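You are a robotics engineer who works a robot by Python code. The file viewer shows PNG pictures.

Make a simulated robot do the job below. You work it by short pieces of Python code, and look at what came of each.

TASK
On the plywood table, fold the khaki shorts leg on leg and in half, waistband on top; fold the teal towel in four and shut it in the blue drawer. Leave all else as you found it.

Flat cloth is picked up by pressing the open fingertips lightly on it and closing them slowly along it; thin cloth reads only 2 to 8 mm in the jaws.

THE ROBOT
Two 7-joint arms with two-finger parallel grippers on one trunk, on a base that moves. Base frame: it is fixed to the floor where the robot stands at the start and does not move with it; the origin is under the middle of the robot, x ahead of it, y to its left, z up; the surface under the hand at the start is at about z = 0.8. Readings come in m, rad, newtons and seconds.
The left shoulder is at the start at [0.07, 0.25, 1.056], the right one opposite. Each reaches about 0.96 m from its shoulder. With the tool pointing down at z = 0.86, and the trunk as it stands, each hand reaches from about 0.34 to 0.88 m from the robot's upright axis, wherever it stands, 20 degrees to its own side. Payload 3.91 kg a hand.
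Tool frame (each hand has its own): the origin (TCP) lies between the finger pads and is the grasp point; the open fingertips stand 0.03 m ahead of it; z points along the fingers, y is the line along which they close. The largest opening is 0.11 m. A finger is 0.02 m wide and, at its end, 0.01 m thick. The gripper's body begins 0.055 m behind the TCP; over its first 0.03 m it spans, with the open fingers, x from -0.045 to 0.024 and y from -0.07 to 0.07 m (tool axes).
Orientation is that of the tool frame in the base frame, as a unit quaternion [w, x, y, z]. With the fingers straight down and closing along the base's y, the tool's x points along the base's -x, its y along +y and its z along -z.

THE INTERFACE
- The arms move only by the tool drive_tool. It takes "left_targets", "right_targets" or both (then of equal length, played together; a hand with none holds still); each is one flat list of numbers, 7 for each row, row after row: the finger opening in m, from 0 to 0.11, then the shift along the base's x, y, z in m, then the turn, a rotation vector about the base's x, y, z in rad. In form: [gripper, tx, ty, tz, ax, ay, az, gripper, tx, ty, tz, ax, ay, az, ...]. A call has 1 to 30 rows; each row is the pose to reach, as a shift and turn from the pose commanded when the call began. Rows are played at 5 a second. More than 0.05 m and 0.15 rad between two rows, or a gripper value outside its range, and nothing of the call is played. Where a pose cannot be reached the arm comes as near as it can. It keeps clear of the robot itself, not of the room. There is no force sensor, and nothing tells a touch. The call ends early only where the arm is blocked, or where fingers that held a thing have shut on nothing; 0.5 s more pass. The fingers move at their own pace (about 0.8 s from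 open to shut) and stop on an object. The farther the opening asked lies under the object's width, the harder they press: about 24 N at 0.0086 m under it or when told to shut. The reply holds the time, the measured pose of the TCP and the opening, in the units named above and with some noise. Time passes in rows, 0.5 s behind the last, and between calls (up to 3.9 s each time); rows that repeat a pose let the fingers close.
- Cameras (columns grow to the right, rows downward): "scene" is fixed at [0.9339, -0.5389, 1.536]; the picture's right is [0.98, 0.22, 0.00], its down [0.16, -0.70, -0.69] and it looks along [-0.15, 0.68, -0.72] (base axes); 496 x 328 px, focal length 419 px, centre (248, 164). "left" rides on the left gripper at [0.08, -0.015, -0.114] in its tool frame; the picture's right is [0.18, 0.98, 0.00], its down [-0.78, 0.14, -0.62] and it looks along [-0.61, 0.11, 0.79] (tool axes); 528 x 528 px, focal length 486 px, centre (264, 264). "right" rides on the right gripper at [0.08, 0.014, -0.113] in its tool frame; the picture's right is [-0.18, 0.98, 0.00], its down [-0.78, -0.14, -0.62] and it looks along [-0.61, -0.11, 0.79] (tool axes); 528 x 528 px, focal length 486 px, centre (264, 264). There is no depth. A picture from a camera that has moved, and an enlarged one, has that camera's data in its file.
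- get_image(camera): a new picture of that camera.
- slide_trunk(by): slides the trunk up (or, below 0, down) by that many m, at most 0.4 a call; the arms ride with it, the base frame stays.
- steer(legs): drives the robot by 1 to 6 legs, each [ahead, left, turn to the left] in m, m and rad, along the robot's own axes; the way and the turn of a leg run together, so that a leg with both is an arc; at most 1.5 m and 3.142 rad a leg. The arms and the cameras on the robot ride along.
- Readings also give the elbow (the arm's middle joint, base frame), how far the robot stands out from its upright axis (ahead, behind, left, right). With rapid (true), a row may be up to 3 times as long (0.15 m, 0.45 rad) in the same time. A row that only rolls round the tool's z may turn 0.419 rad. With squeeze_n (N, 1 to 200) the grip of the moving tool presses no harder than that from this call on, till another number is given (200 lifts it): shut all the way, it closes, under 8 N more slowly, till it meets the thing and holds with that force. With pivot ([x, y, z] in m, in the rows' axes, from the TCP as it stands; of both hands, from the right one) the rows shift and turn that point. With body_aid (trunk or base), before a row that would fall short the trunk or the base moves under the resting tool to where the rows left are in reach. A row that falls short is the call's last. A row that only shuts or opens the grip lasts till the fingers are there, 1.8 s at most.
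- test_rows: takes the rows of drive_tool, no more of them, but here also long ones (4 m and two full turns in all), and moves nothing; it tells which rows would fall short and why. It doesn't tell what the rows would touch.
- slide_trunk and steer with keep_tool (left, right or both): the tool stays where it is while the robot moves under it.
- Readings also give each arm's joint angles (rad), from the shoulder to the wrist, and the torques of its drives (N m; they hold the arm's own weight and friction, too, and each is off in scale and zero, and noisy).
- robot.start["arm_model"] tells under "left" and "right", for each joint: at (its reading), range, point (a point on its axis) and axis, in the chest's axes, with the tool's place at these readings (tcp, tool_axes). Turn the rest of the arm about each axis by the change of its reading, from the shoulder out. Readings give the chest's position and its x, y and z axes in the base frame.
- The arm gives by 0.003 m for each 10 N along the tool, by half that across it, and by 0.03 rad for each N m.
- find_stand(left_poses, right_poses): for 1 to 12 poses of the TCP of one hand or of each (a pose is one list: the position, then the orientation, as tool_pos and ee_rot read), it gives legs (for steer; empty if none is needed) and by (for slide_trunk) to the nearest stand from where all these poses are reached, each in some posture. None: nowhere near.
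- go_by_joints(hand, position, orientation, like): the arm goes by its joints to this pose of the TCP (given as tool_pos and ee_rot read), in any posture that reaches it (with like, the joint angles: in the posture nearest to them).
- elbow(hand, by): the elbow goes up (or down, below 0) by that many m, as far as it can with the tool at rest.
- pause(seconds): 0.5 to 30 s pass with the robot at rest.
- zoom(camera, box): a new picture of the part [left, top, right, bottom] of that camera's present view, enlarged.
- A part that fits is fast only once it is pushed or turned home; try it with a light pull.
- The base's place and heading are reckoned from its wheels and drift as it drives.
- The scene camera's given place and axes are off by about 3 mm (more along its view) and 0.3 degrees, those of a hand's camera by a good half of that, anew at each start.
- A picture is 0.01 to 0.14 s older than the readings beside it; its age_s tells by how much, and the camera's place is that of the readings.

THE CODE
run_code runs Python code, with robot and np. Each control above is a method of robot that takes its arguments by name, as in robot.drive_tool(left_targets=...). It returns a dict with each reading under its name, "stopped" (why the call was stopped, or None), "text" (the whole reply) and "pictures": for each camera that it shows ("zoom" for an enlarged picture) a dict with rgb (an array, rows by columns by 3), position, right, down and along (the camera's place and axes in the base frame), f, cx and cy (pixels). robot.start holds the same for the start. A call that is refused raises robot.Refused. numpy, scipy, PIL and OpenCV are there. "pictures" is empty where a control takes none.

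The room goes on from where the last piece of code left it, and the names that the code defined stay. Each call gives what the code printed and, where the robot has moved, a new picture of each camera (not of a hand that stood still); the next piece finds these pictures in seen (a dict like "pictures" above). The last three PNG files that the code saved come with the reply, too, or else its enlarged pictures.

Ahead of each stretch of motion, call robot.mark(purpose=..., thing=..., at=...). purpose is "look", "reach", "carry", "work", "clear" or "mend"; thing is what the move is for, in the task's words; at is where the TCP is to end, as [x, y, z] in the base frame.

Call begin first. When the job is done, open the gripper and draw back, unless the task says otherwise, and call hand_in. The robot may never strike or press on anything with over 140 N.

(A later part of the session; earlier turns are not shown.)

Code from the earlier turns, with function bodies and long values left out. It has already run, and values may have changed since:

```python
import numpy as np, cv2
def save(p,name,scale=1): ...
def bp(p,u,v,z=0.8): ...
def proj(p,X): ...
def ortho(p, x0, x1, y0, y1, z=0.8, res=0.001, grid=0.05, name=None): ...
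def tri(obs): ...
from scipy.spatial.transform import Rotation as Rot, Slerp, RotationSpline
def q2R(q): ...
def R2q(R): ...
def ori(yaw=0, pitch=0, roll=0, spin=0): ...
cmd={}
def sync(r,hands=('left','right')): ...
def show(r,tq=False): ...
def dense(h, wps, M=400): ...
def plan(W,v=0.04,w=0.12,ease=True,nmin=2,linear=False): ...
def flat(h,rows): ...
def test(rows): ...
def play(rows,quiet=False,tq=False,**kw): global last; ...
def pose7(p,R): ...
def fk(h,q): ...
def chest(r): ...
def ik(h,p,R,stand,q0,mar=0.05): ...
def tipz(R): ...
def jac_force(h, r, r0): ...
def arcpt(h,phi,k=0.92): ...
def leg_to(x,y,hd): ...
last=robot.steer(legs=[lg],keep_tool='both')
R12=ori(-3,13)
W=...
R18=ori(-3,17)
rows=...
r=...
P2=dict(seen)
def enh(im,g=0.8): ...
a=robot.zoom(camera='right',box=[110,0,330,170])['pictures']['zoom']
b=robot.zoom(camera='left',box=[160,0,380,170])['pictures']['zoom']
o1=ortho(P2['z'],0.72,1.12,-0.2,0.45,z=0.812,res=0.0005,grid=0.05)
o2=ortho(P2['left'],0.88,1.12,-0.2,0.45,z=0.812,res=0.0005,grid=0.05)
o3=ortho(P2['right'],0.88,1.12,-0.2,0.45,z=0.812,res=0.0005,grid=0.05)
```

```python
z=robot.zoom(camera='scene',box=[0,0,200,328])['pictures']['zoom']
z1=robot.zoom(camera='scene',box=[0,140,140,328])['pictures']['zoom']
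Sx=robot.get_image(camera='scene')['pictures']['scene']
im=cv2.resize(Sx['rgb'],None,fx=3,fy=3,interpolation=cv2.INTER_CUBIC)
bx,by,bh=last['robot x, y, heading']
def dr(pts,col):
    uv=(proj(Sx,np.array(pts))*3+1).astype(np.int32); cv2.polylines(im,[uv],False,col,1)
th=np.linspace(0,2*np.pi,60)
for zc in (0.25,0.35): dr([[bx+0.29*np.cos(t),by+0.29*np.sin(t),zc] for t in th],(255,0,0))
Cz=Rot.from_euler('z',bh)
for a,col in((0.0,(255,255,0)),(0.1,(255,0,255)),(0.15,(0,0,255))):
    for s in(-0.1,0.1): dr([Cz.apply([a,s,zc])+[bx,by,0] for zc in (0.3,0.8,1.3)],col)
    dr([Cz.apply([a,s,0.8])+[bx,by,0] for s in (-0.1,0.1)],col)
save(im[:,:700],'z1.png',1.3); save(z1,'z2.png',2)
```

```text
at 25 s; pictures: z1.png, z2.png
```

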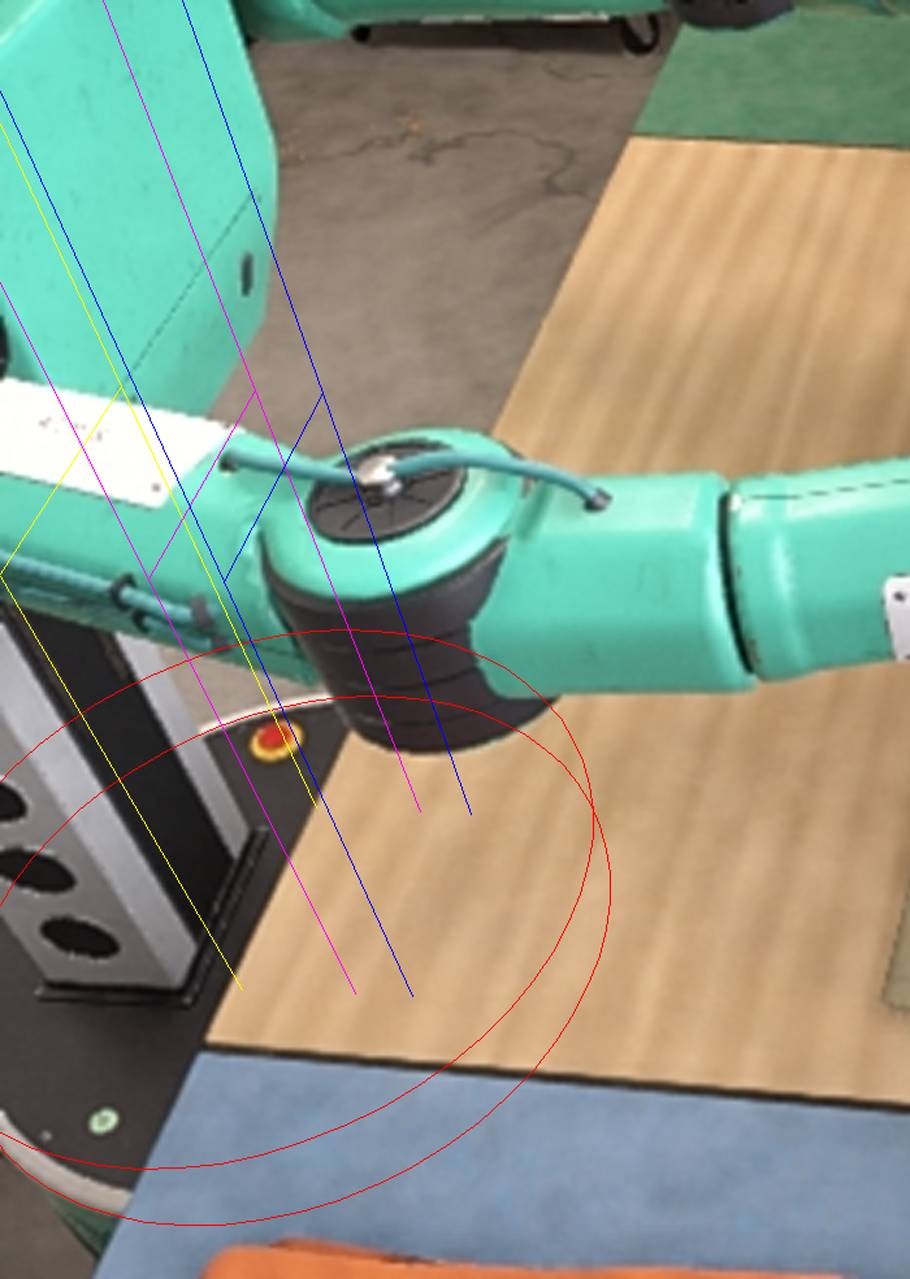

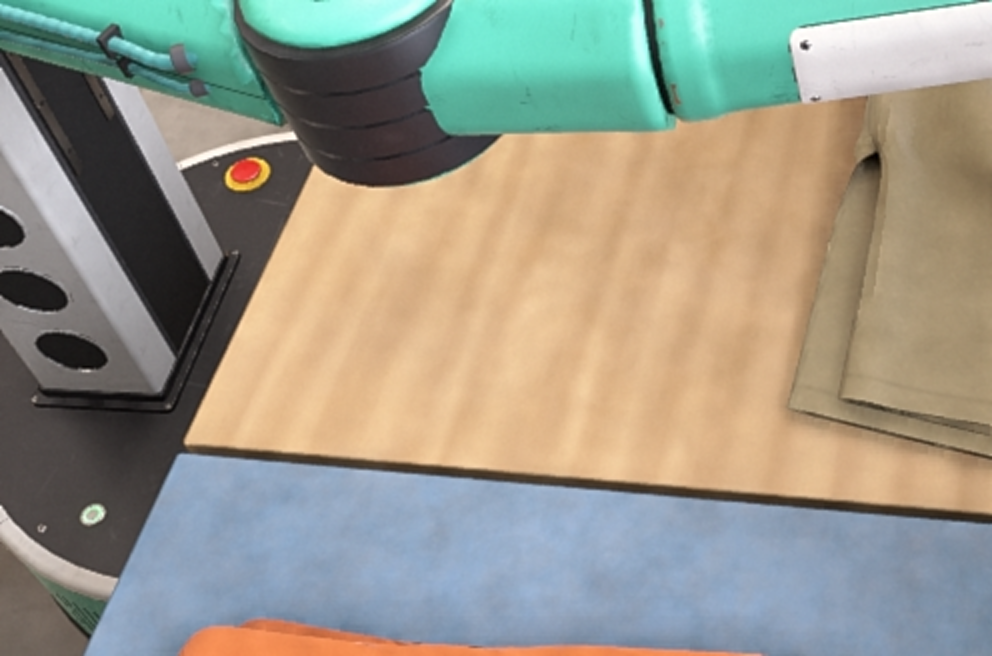

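```python
robot.mark(purpose='mend',thing='khaki shorts (edge folded back)',at=[0.965,-0.02,0.837])
last=robot.steer(legs=[leg_to(0.21,0.18,0.177)],keep_tool='both'); show(last); sync(last)
Rv=ori(-3,0)
W={'left':[([0.90,0.285,0.875],Rv,0.11),([0.895,0.28,0.842],Rv,0.11)],'right':[([0.97,-0.022,0.875],Rv,0.11),([0.965,-0.02,0.840],Rv,0.11)]}
rows=plan(W,v=0.03); r=test(rows)
if 'every row' in r['text']:
    play(rows,tq=True)
```

```text
t 27.7 stopped: None base [0.2102, 0.1769, 0.179] chest z 1.0557
  left [0.9332, 0.3333, 0.9547] err mm [-1.8  3.3 -0.3] rot [0.001 0.002 0.006] gap 0.0603 elbow [0.6111, 0.56, 1.1321]
  right [1.0185, -0.0521, 0.9563] err mm [-1.5  2.9  1.3] rot [-0.001 -0.004  0.002] gap 0.0598 elbow [0.676, -0.244, 1.1071]
6 rows: every row is in reach
t 30.0 stopped: None base [0.2102, 0.1769, 0.179] chest z 1.0557
  left [0.8968, 0.2793, 0.8423] err mm [ 1.8 -0.7  0.3] rot [-0.002  0.    -0.004] gap 0.1096 elbow [0.625, 0.5352, 1.0748]
     q [1.627, 0.12, -1.728, 1.126, -1.457, 1.454, -2.381] tq [27.84, -0.63, 7.03, -1.64, -0.18, -0.13, 0.1]
  right [0.9663, -0.02, 0.8398] err mm [ 1.3  0.  -0.2] rot [ 0.002 -0.004  0.   ] gap 0.1098 elbow [0.674, -0.254, 1.056]
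     q [1.574, 0.744, -1.637, 1.306, -1.557, 1.503, -2.349] tq [27.14, -0.17, 8.4, -0.58, -0.02, 0.02, -0.09]
at 30 s; pictures: scene, right, left
```

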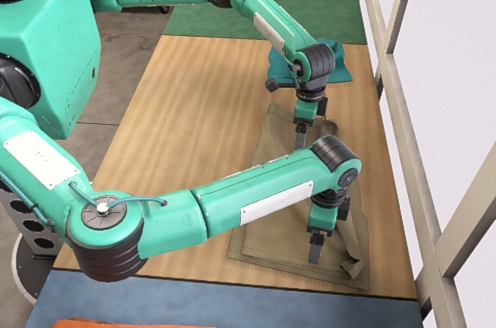

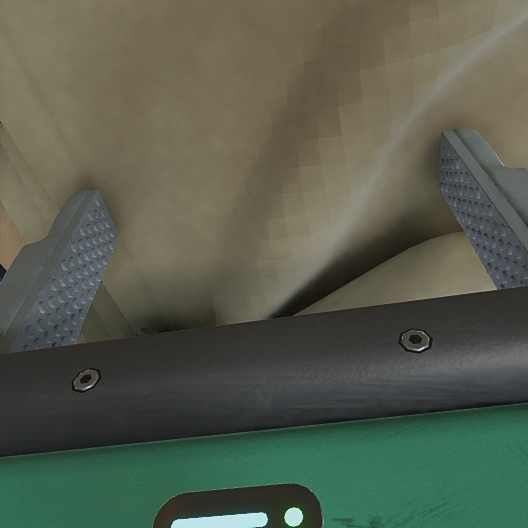

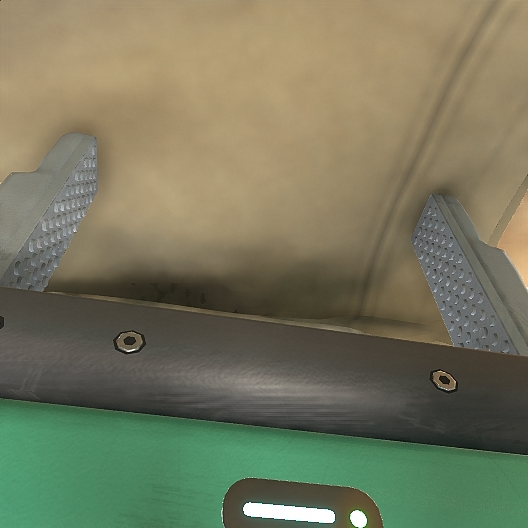

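```python
W={'left':[([0.925,0.28,0.841],Rv,0.11),([0.985,0.278,0.841],ori(8,0),0.11)],'right':[([0.995,-0.022,0.839],Rv,0.11),([1.052,-0.027,0.839],ori(0,0),0.11)]}
rows=plan(W,v=0.015); r=test(rows)
if 'every row' in r['text']:
    play(rows,tq=True)
    r=robot.zoom(camera='scene',box=[180,70,420,310]); save(r['pictures']['zoom'],'z1.png',2.5)
```

```text
8 rows: every row is in reach
t 32.9 stopped: None base [0.2102, 0.1769, 0.179] chest z 1.0559
  left [0.9869, 0.2782, 0.8408] err mm [ 1.9  0.2 -0.2] rot [ 0.    -0.002 -0.004] gap 0.1095 elbow [0.638, 0.415, 1.0543]
     q [1.574, -0.18, -1.717, 0.436, -1.44, 1.506, -2.573] tq [30.06, -0.79, 2.69, -2.1, -0.26, -0.01, 0.08]
  right [1.0536, -0.0265, 0.8389] err mm [ 1.6  0.5 -0.1] rot [-0.006  0.004  0.   ] gap 0.1098 elbow [0.7089, -0.1718, 1.0509]
     q [1.559, 0.522, -1.621, 0.806, -1.545, 1.522, -2.679] tq [31.21, 0.64, 5.62, -0.5, -0.02, -0.06, -0.05]
at 33 s; pictures: scene, right, left, z1.png
```

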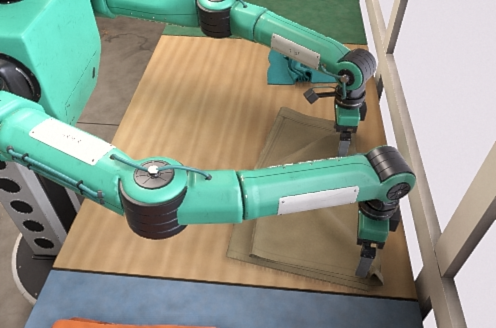

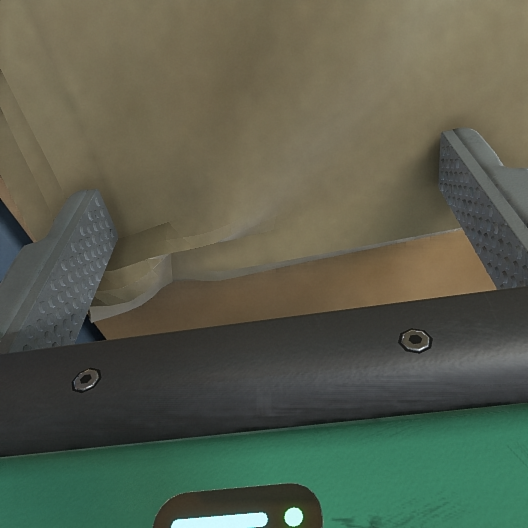

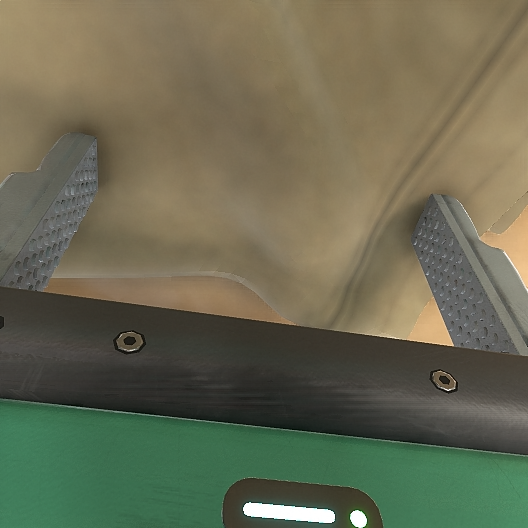

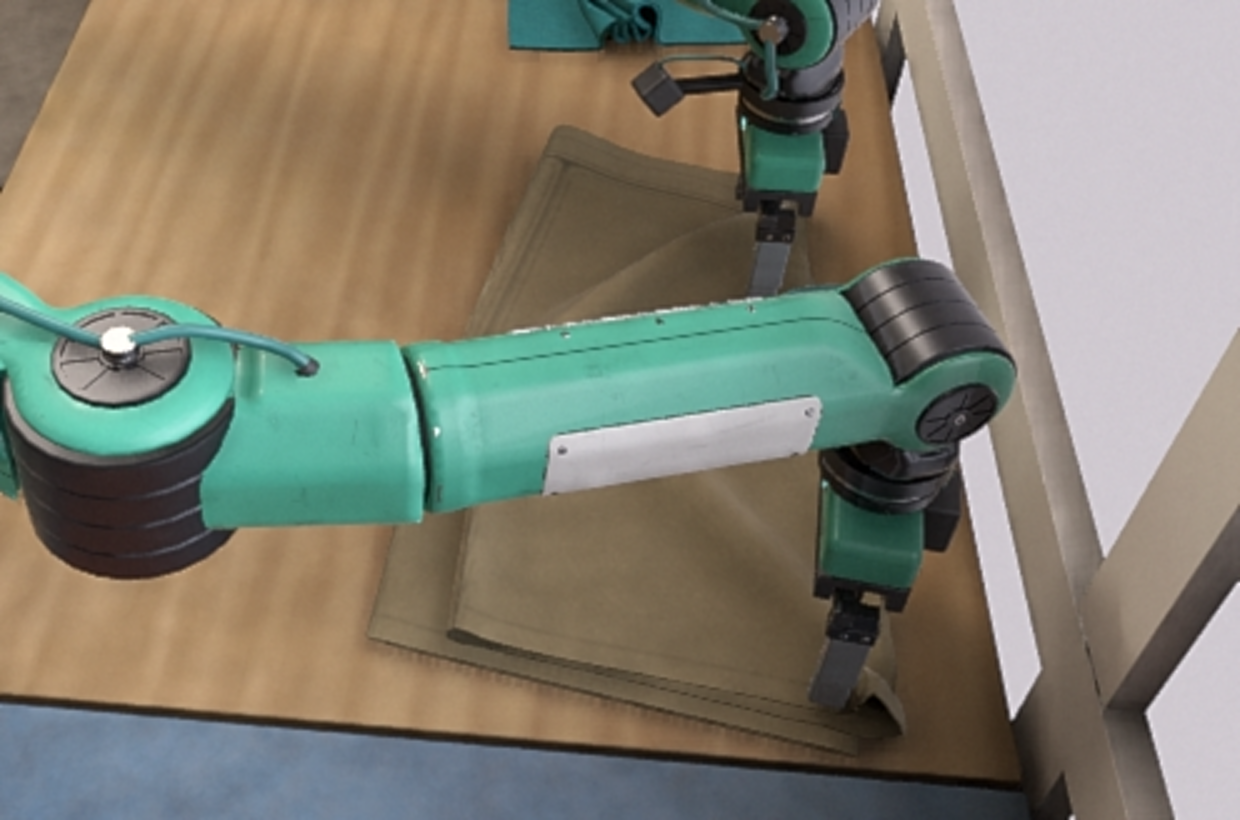

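```python
P3=dict(seen); P3['z']=r['pictures']['zoom']
o1=ortho(P3['z'],0.72,1.16,-0.2,0.45,z=0.808,res=0.0005,grid=0.05,name='o1.png')
a=robot.zoom(camera='scene',box=[335,250,395,298])['pictures']['zoom']; b=robot.zoom(camera='right',box=[60,180,260,360])['pictures']['zoom']
save(enh(a['rgb']),'z1.png',2); save(enh(b['rgb']),'z2.png',1.5)
```

```text
at 33 s; pictures: o1.png, z1.png, z2.png
```

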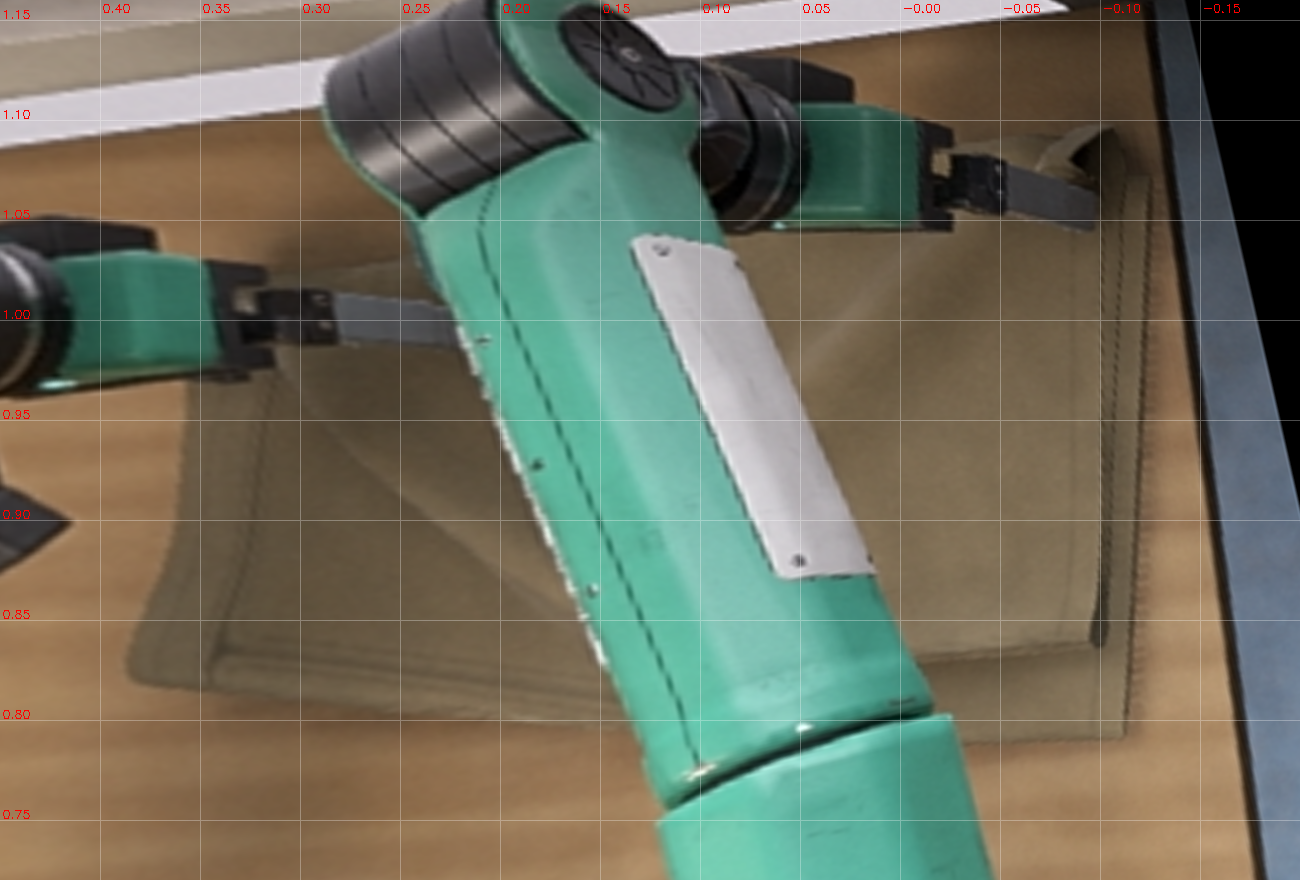

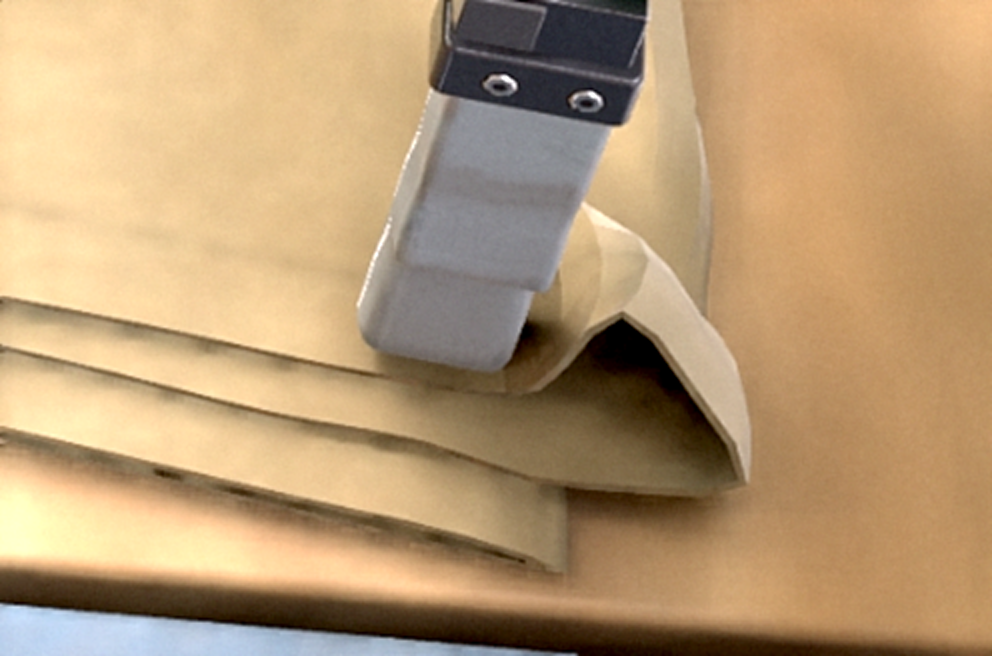

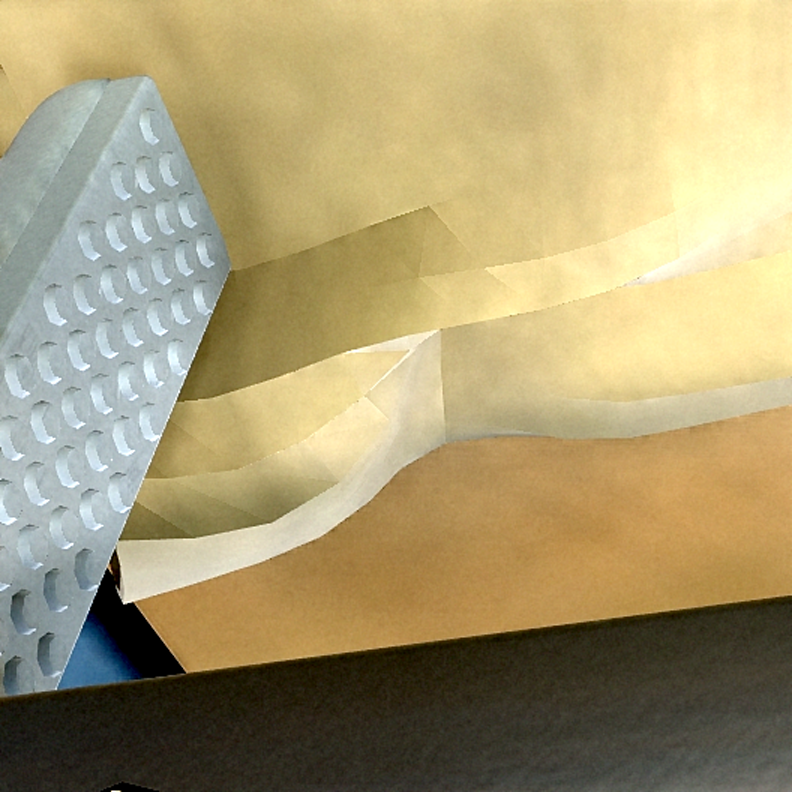

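```python
o2=ortho(P3['left'],0.92,1.12,-0.2,0.45,z=0.808,res=0.0005,grid=0.05); o3=ortho(P3['right'],0.92,1.12,-0.2,0.45,z=0.808,res=0.0005,grid=0.05)
save(np.vstack([o2,o3]),'o2.png')
a=robot.zoom(camera='scene',box=[255,90,385,176])['pictures']['zoom']; save(enh(a['rgb']),'z1.png',2.5)
```

```text
at 33 s; pictures: o2.png, z1.png
```

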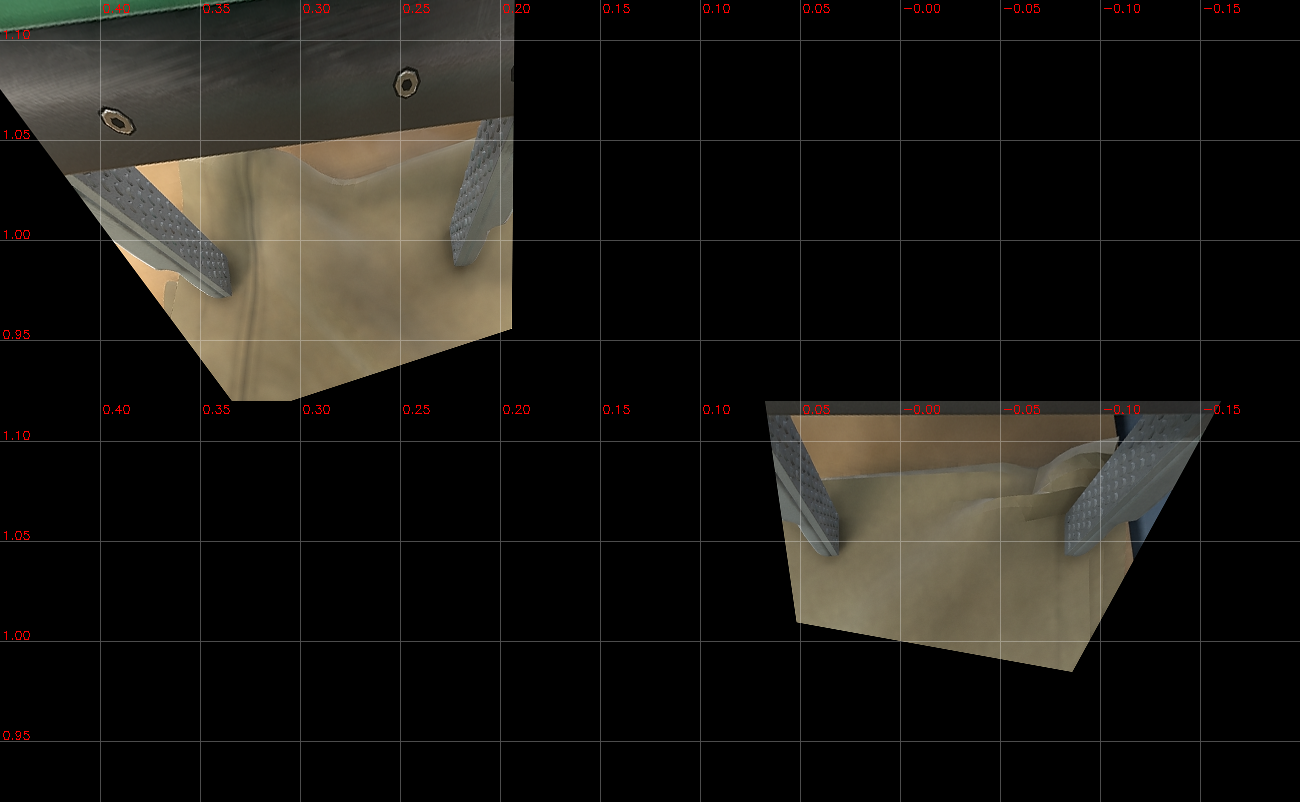

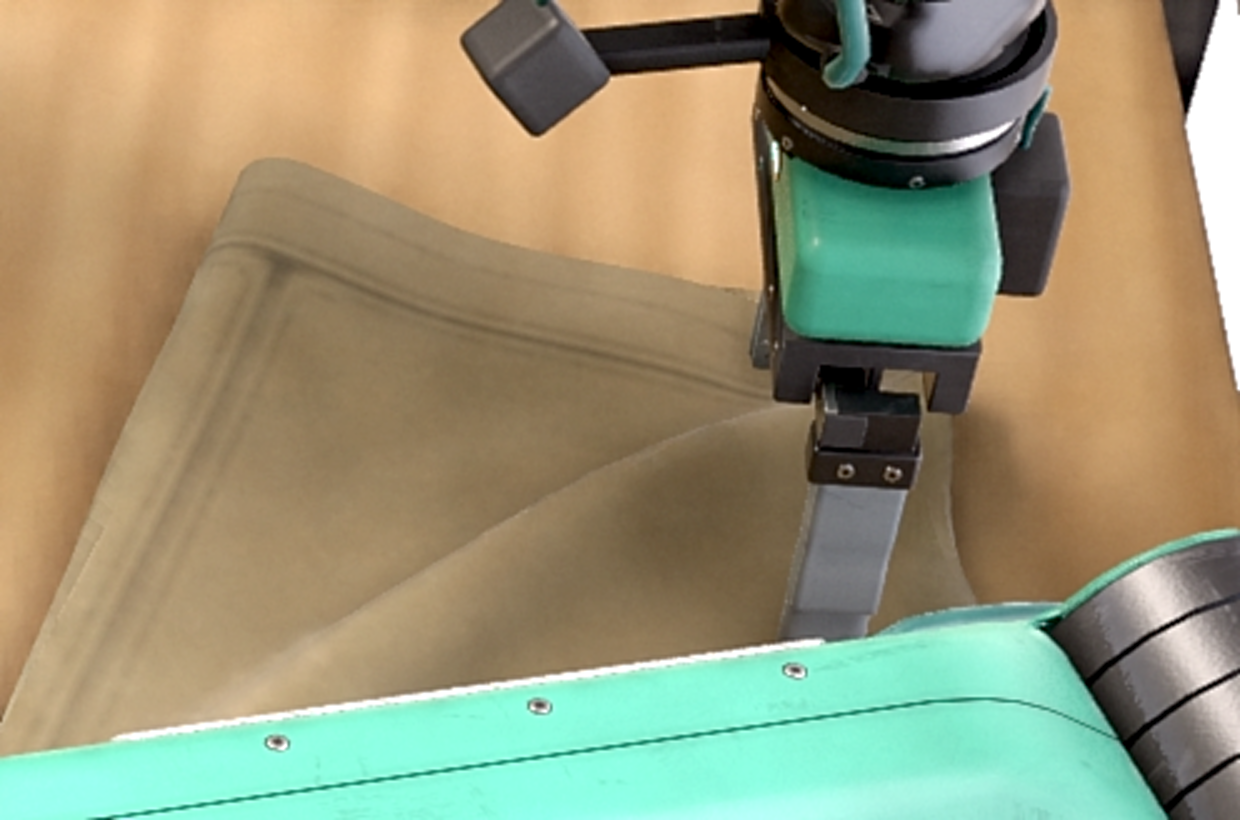

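```python
robot.mark(purpose='mend',thing='khaki shorts (slide top leg back into line)',at=[0.815,-0.025,0.838])
W={'left':[([0.98,0.278,0.865],ori(6,0),0.11),([0.895,0.28,0.865],Rv,0.11),([0.885,0.28,0.840],Rv,0.11)],
   'right':[([1.045,-0.026,0.868],Rv,0.11),([0.875,-0.018,0.865],Rv,0.11),([0.862,-0.017,0.838],Rv,0.11)]}
rows=plan(W,v=0.03)
for k in (0.15,0.35,0.55,0.7):
    rows['left'].append((np.array([0.885-0.06*k,0.28+0.004*k,0.840]),Rv,0.11)); rows['right'].append((np.array([0.862-0.045*k,-0.017-0.008*k,0.838]),Rv,0.11))
r=test(rows)
if 'every row' in r['text']:
    play(rows,tq=True)
    zz=robot.zoom(camera='scene',box=[180,70,420,310])['pictures']['zoom']; save(zz,'z1.png',2.5)
    ortho(zz,0.72,1.16,-0.2,0.45,z=0.808,res=0.0005,grid=0.05,name='o1.png')
```

```text
14 rows: every row is in reach
t 36.1 stopped: None base [0.2102, 0.1769, 0.179] chest z 1.055
  left [0.8431, 0.2832, 0.8404] err mm [0.1 0.4 0.4] rot [-0.    -0.002 -0.002] gap 0.1096 elbow [0.613, 0.5729, 1.082]
     q [1.648, 0.222, -1.742, 1.377, -1.473, 1.431, -2.231] tq [25.43, -0.92, 7.29, -1.35, 0.08, 0.08, 0.07]
  right [0.8325, -0.0222, 0.8382] err mm [2.  0.4 0.2] rot [-0.002  0.    -0.004] gap 0.1098 elbow [0.6199, -0.3269, 1.0572]
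     q [1.585, 0.97, -1.653, 1.822, -1.585, 1.501, -2.058] tq [21.37, -0.13, 8.39, 0.05, 0.14, 0.19, -0.02]
at 36 s; pictures: scene, right, left, z1.png, o1.png
```

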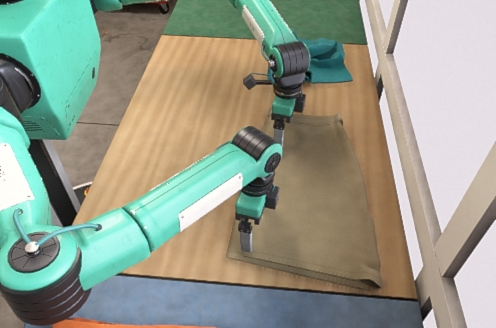

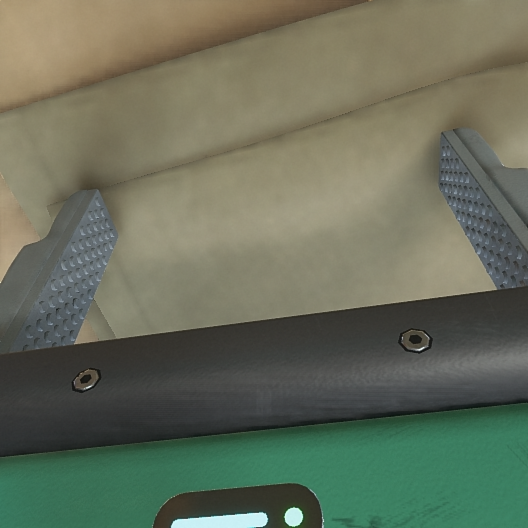

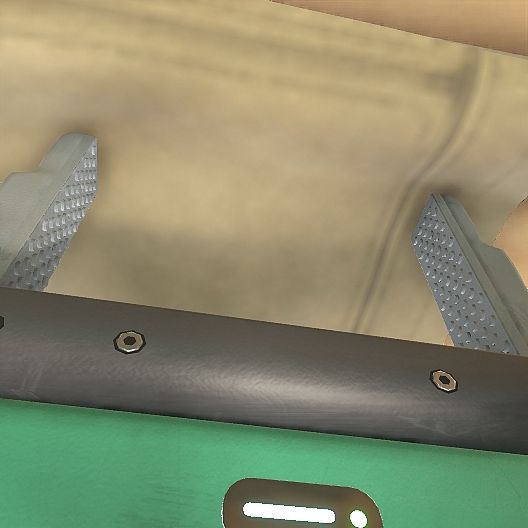

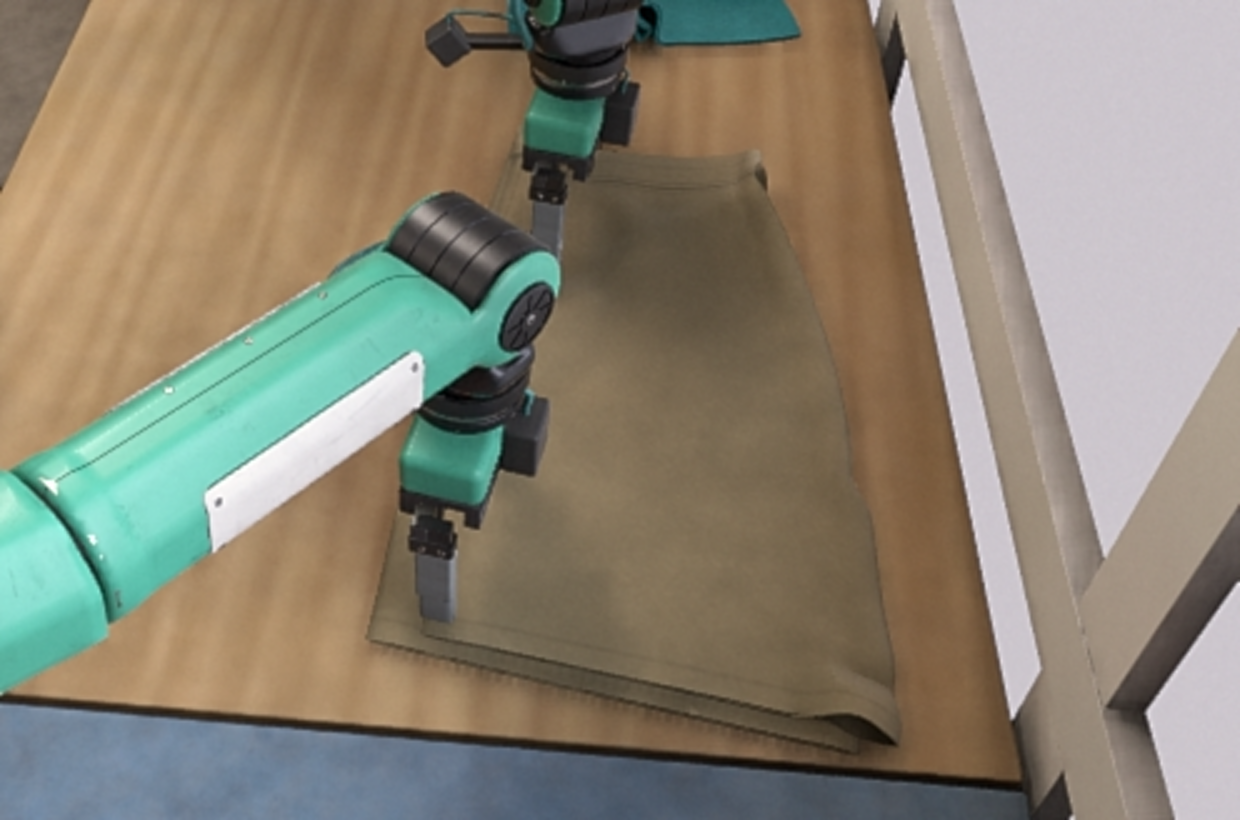

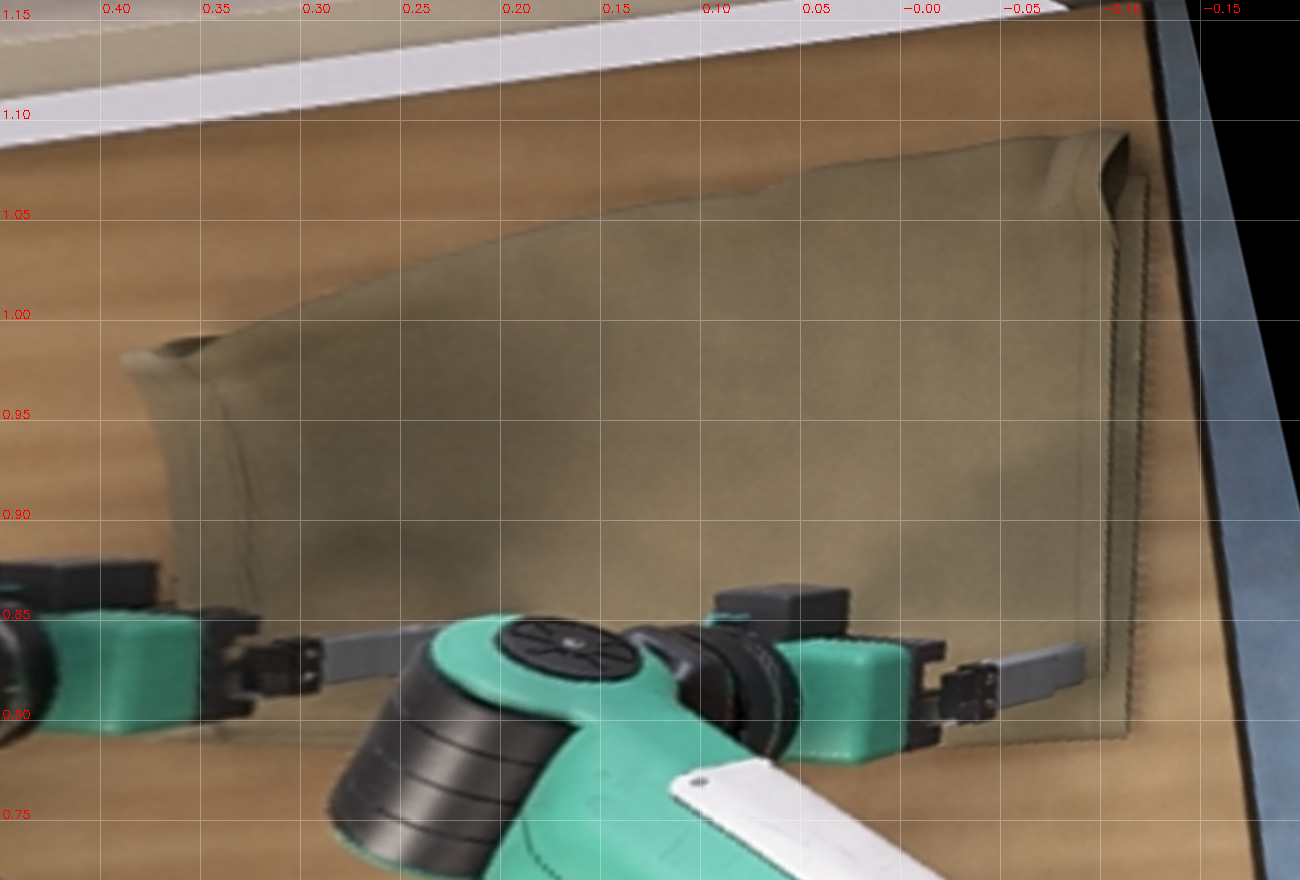

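```python
pr=cmd['right'][0].copy(); pl=cmd['left'][0].copy()
rows={'right':[(pr+[dx,dy,-0.0015],Rv,0.11) for dx,dy in((-0.002,0),(-0.009,-0.003),(-0.017,-0.006),(-0.024,-0.008))],
      'left':[(pl+[dx,0,0],Rv,0.11) for dx in(0,-0.002,-0.004,-0.005)]}
play(rows,tq=True)
zz=robot.zoom(camera='scene',box=[180,70,420,310])['pictures']['zoom']
ortho(zz,0.72,1.16,-0.2,0.45,z=0.808,res=0.0005,grid=0.05,name='o1.png')
```

```text
t 37.4 stopped: None base [0.2102, 0.1769, 0.179] chest z 1.0583
  left [0.8382, 0.2829, 0.8409] err mm [0.2 0.1 0.9] rot [ 0.     0.    -0.002] gap 0.1096 elbow [0.6121, 0.576, 1.084]
     q [1.644, 0.229, -1.745, 1.396, -1.477, 1.426, -2.218] tq [26.33, 0.08, 7.17, -1.05, 0.11, 0.09, 0.18]
  right [0.8076, -0.0305, 0.837] err mm [1.1 0.1 0.5] rot [-0.002  0.    -0.004] gap 0.1098 elbow [0.6061, -0.3419, 1.0591]
     q [1.581, 1.023, -1.66, 1.906, -1.597, 1.492, -2.025] tq [20.93, -0.64, 8.31, -0.68, 0.13, 0.17, -0.15]
at 38 s; pictures: scene, right, left, o1.png
```

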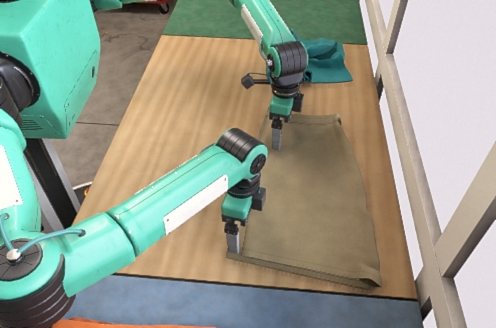

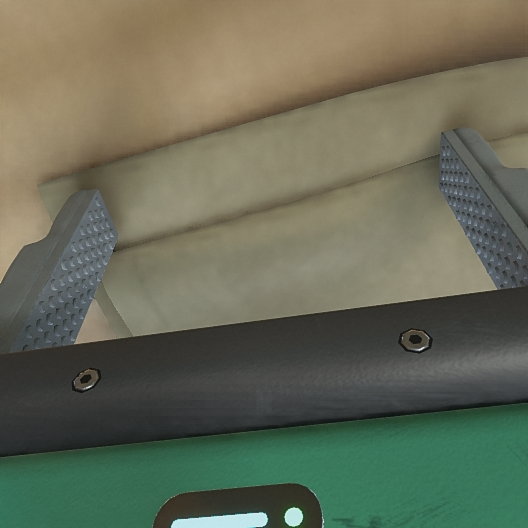

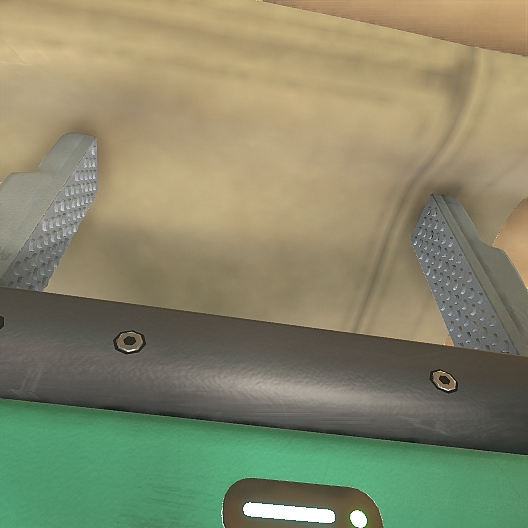

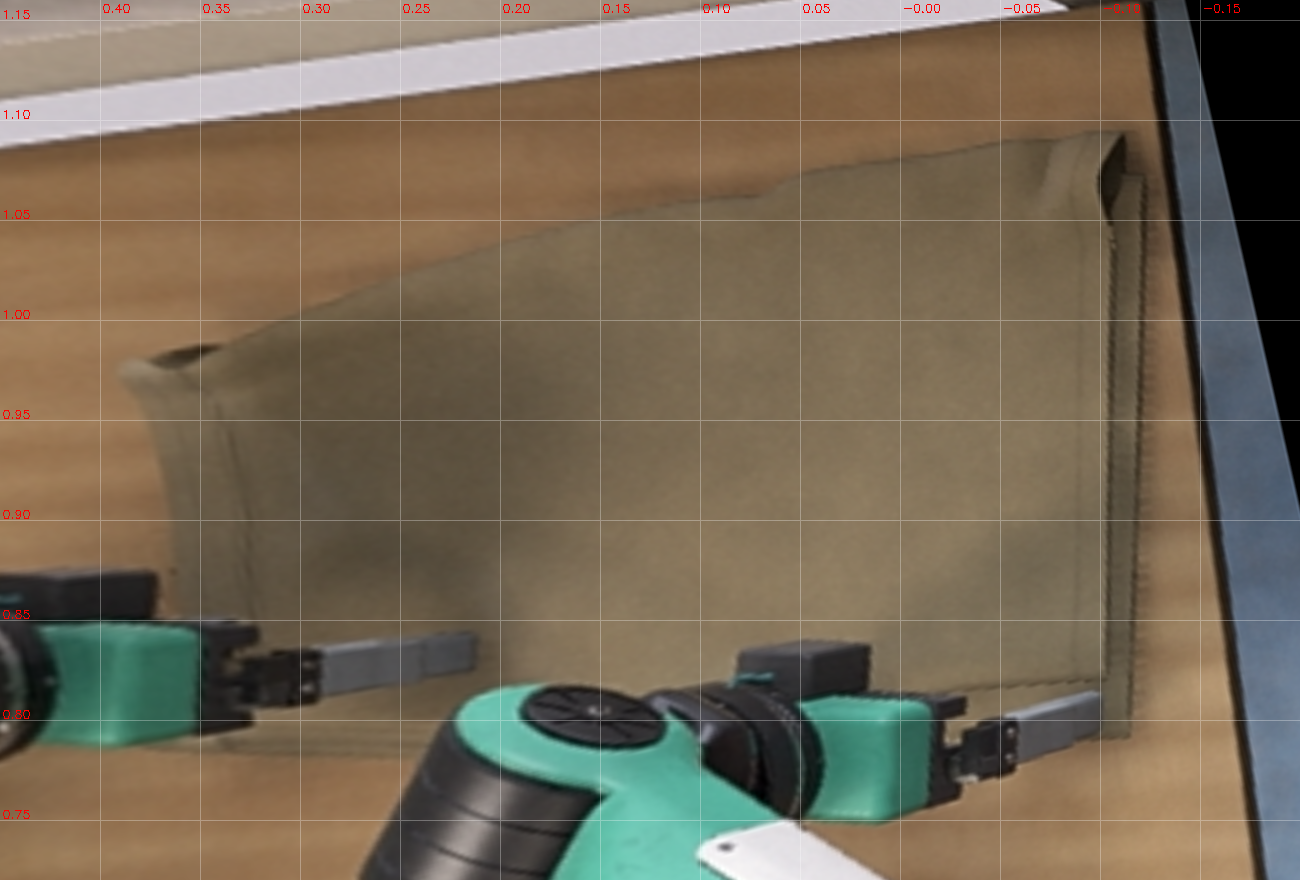

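```python
pr=cmd['right'][0].copy(); pl=cmd['left'][0].copy()
rr=[([0.815,-0.029,0.853]),([0.845,-0.022,0.855]),([0.862,-0.018,0.846]),([0.864,-0.018,0.836]),([0.862,-0.019,0.8335]),([0.853,-0.021,0.8335]),([0.844,-0.023,0.8335]),([0.839,-0.025,0.8335])]
ll=plan({'left':[([0.836,0.29,0.88],Rv,0.11),([0.78,0.44,0.97],Rv,0.08)]},v=0.04,nmin=8)['left']; print(len(ll))
rows={'right':[(np.array(p),Rv,0.11) for p in rr],'left':ll}
r=test(rows)
if 'every row' in r['text']:
    play(rows,tq=True)
    zz=robot.zoom(camera='scene',box=[180,70,420,310])['pictures']['zoom']
    ortho(zz,0.72,1.16,-0.2,0.45,z=0.808,res=0.0005,grid=0.05,name='o1.png')
```

```text
8
8 rows: every row is in reach
t 40.3 stopped: None base [0.2102, 0.1769, 0.179] chest z 1.0556
  left [0.7825, 0.439, 0.9705] err mm [ 2.5 -1.   0.5] rot [-0.002 -0.004 -0.004] gap 0.0818 elbow [0.5211, 0.706, 1.1432]
     q [1.838, 0.618, -1.665, 1.66, -1.354, 1.607, -2.339] tq [23.85, -1.68, 8.04, -2.38, -0.26, -0.06, 0.09]
  right [0.8412, -0.0235, 0.836] err mm [2.2 1.5 2.5] rot [-0.    -0.002 -0.004] gap 0.1098 elbow [0.6229, -0.3251, 1.0589]
     q [1.59, 0.963, -1.669, 1.792, -1.583, 1.485, -2.079] tq [19.66, 0.23, 6.04, 0.3, 0.36, 0.6, -0.09]
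at 40 s; pictures: scene, right, left, o1.png
```

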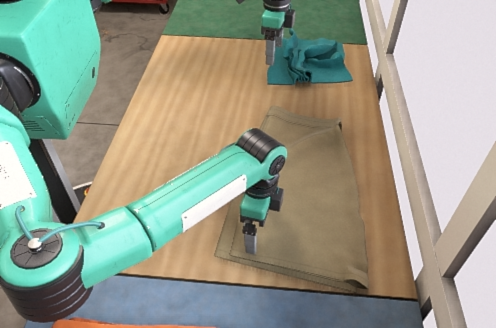

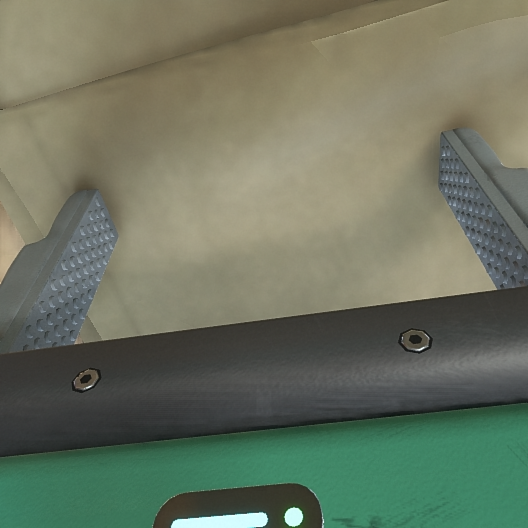

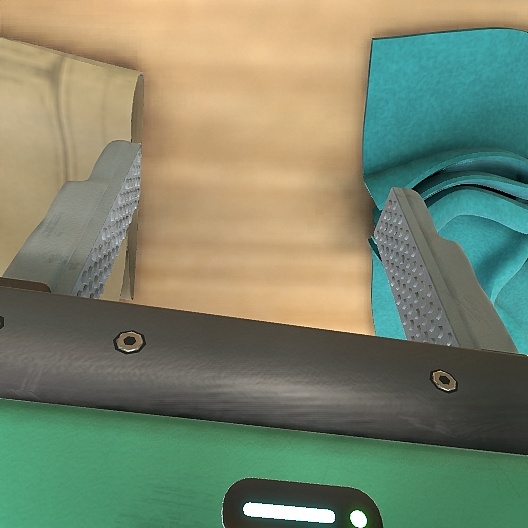

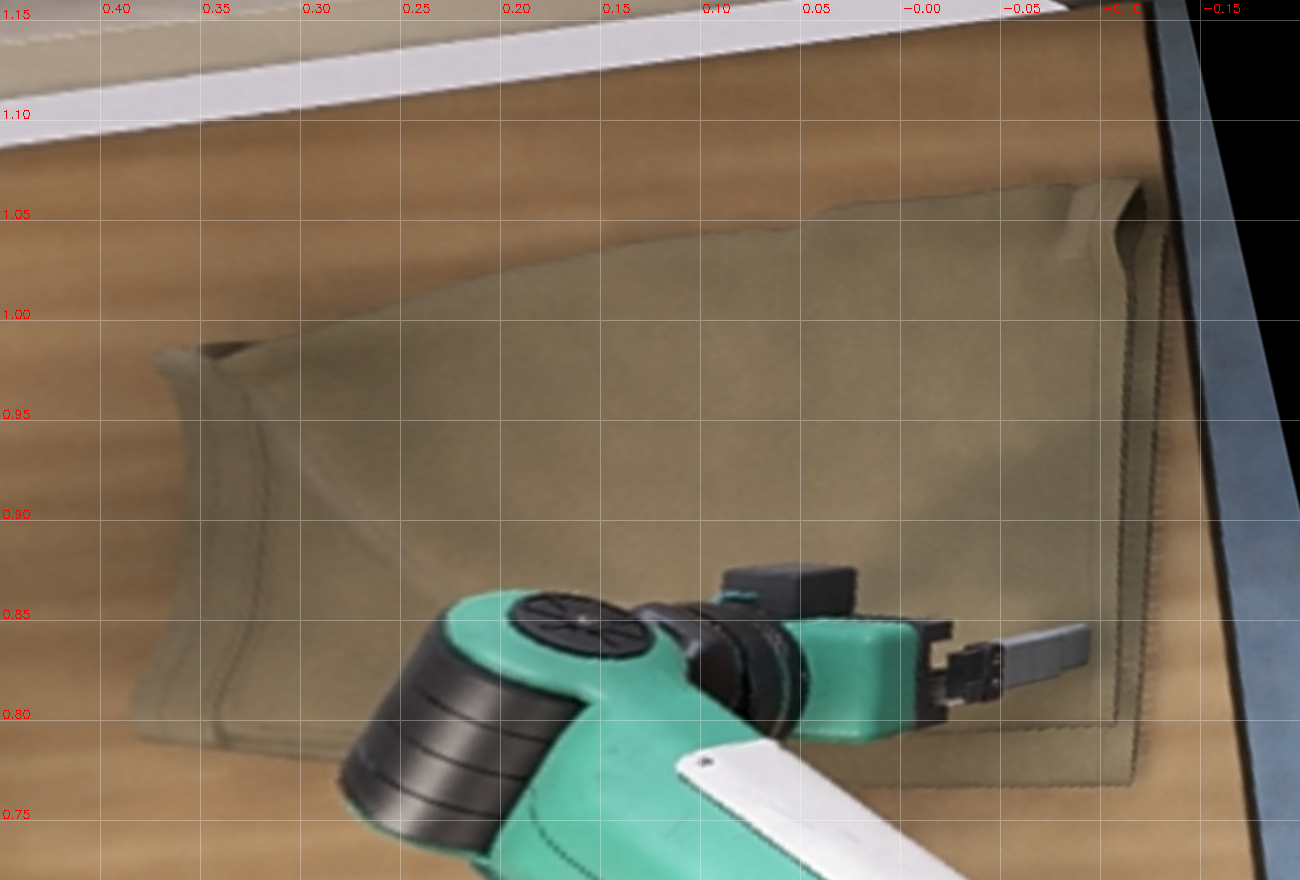

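```python
Rw=ori(-2,0,-5)
W={'right':[([0.845,0.0,0.885],Rv,0.10),([0.868,0.20,0.915],ori(-2,0,-3),0.07),([0.878,0.335,0.895],Rw,0.06)],
   'left':[([0.77,0.49,0.975],Rv,0.08),([0.735,0.62,0.98],ori(3,0),0.07),([0.72,0.665,0.98],ori(5,0),0.06)]}
rows=plan(W,v=0.042); r=test(rows)
if 'every row' in r['text']:
    robot.mark(purpose='reach',thing='khaki shorts (waistband)',at=[0.885,0.335,0.83])
    play(rows,tq=True)
    rfree=last
    pr_=robot.get_image(camera='right')['pictures']['right']; pl_=robot.get_image(camera='left')['pictures']['left']
    ortho(pr_,0.80,1.06,0.2,0.48,z=0.806,res=0.0004,grid=0.02,name='o1.png')
    zz=robot.zoom(camera='scene',box=[180,70,420,310])['pictures']['zoom']
    ortho(zz,0.72,1.16,-0.2,0.45,z=0.808,res=0.0005,grid=0.05,name='o2.png')
```

```text
11 rows: every row is in reach
t 43.7 stopped: None base [0.2102, 0.1769, 0.179] chest z 1.0558
  left [0.7223, 0.6646, 0.9803] err mm [ 2.3 -0.4  0.3] rot [-0.004 -0.002 -0.001] gap 0.0608 elbow [0.38, 0.805, 1.1169]
     q [1.869, 1.056, -1.67, 1.684, -1.408, 1.709, -2.602] tq [19.5, -4.43, 8.15, -1.96, -0.21, -0.06, 0.05]
  right [0.8796, 0.3346, 0.8952] err mm [ 1.6 -0.4  0.2] rot [-0.001  0.    -0.001] gap 0.0608 elbow [0.7191, 0.013, 1.088]
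     q [1.655, 0.052, -1.63, 1.065, -1.504, 1.644, -1.92] tq [30.03, 0.48, 6.96, -1.69, 0.03, 0.08, -0.08]
at 44 s; pictures: scene, right, left, o1.png, o2.png
```

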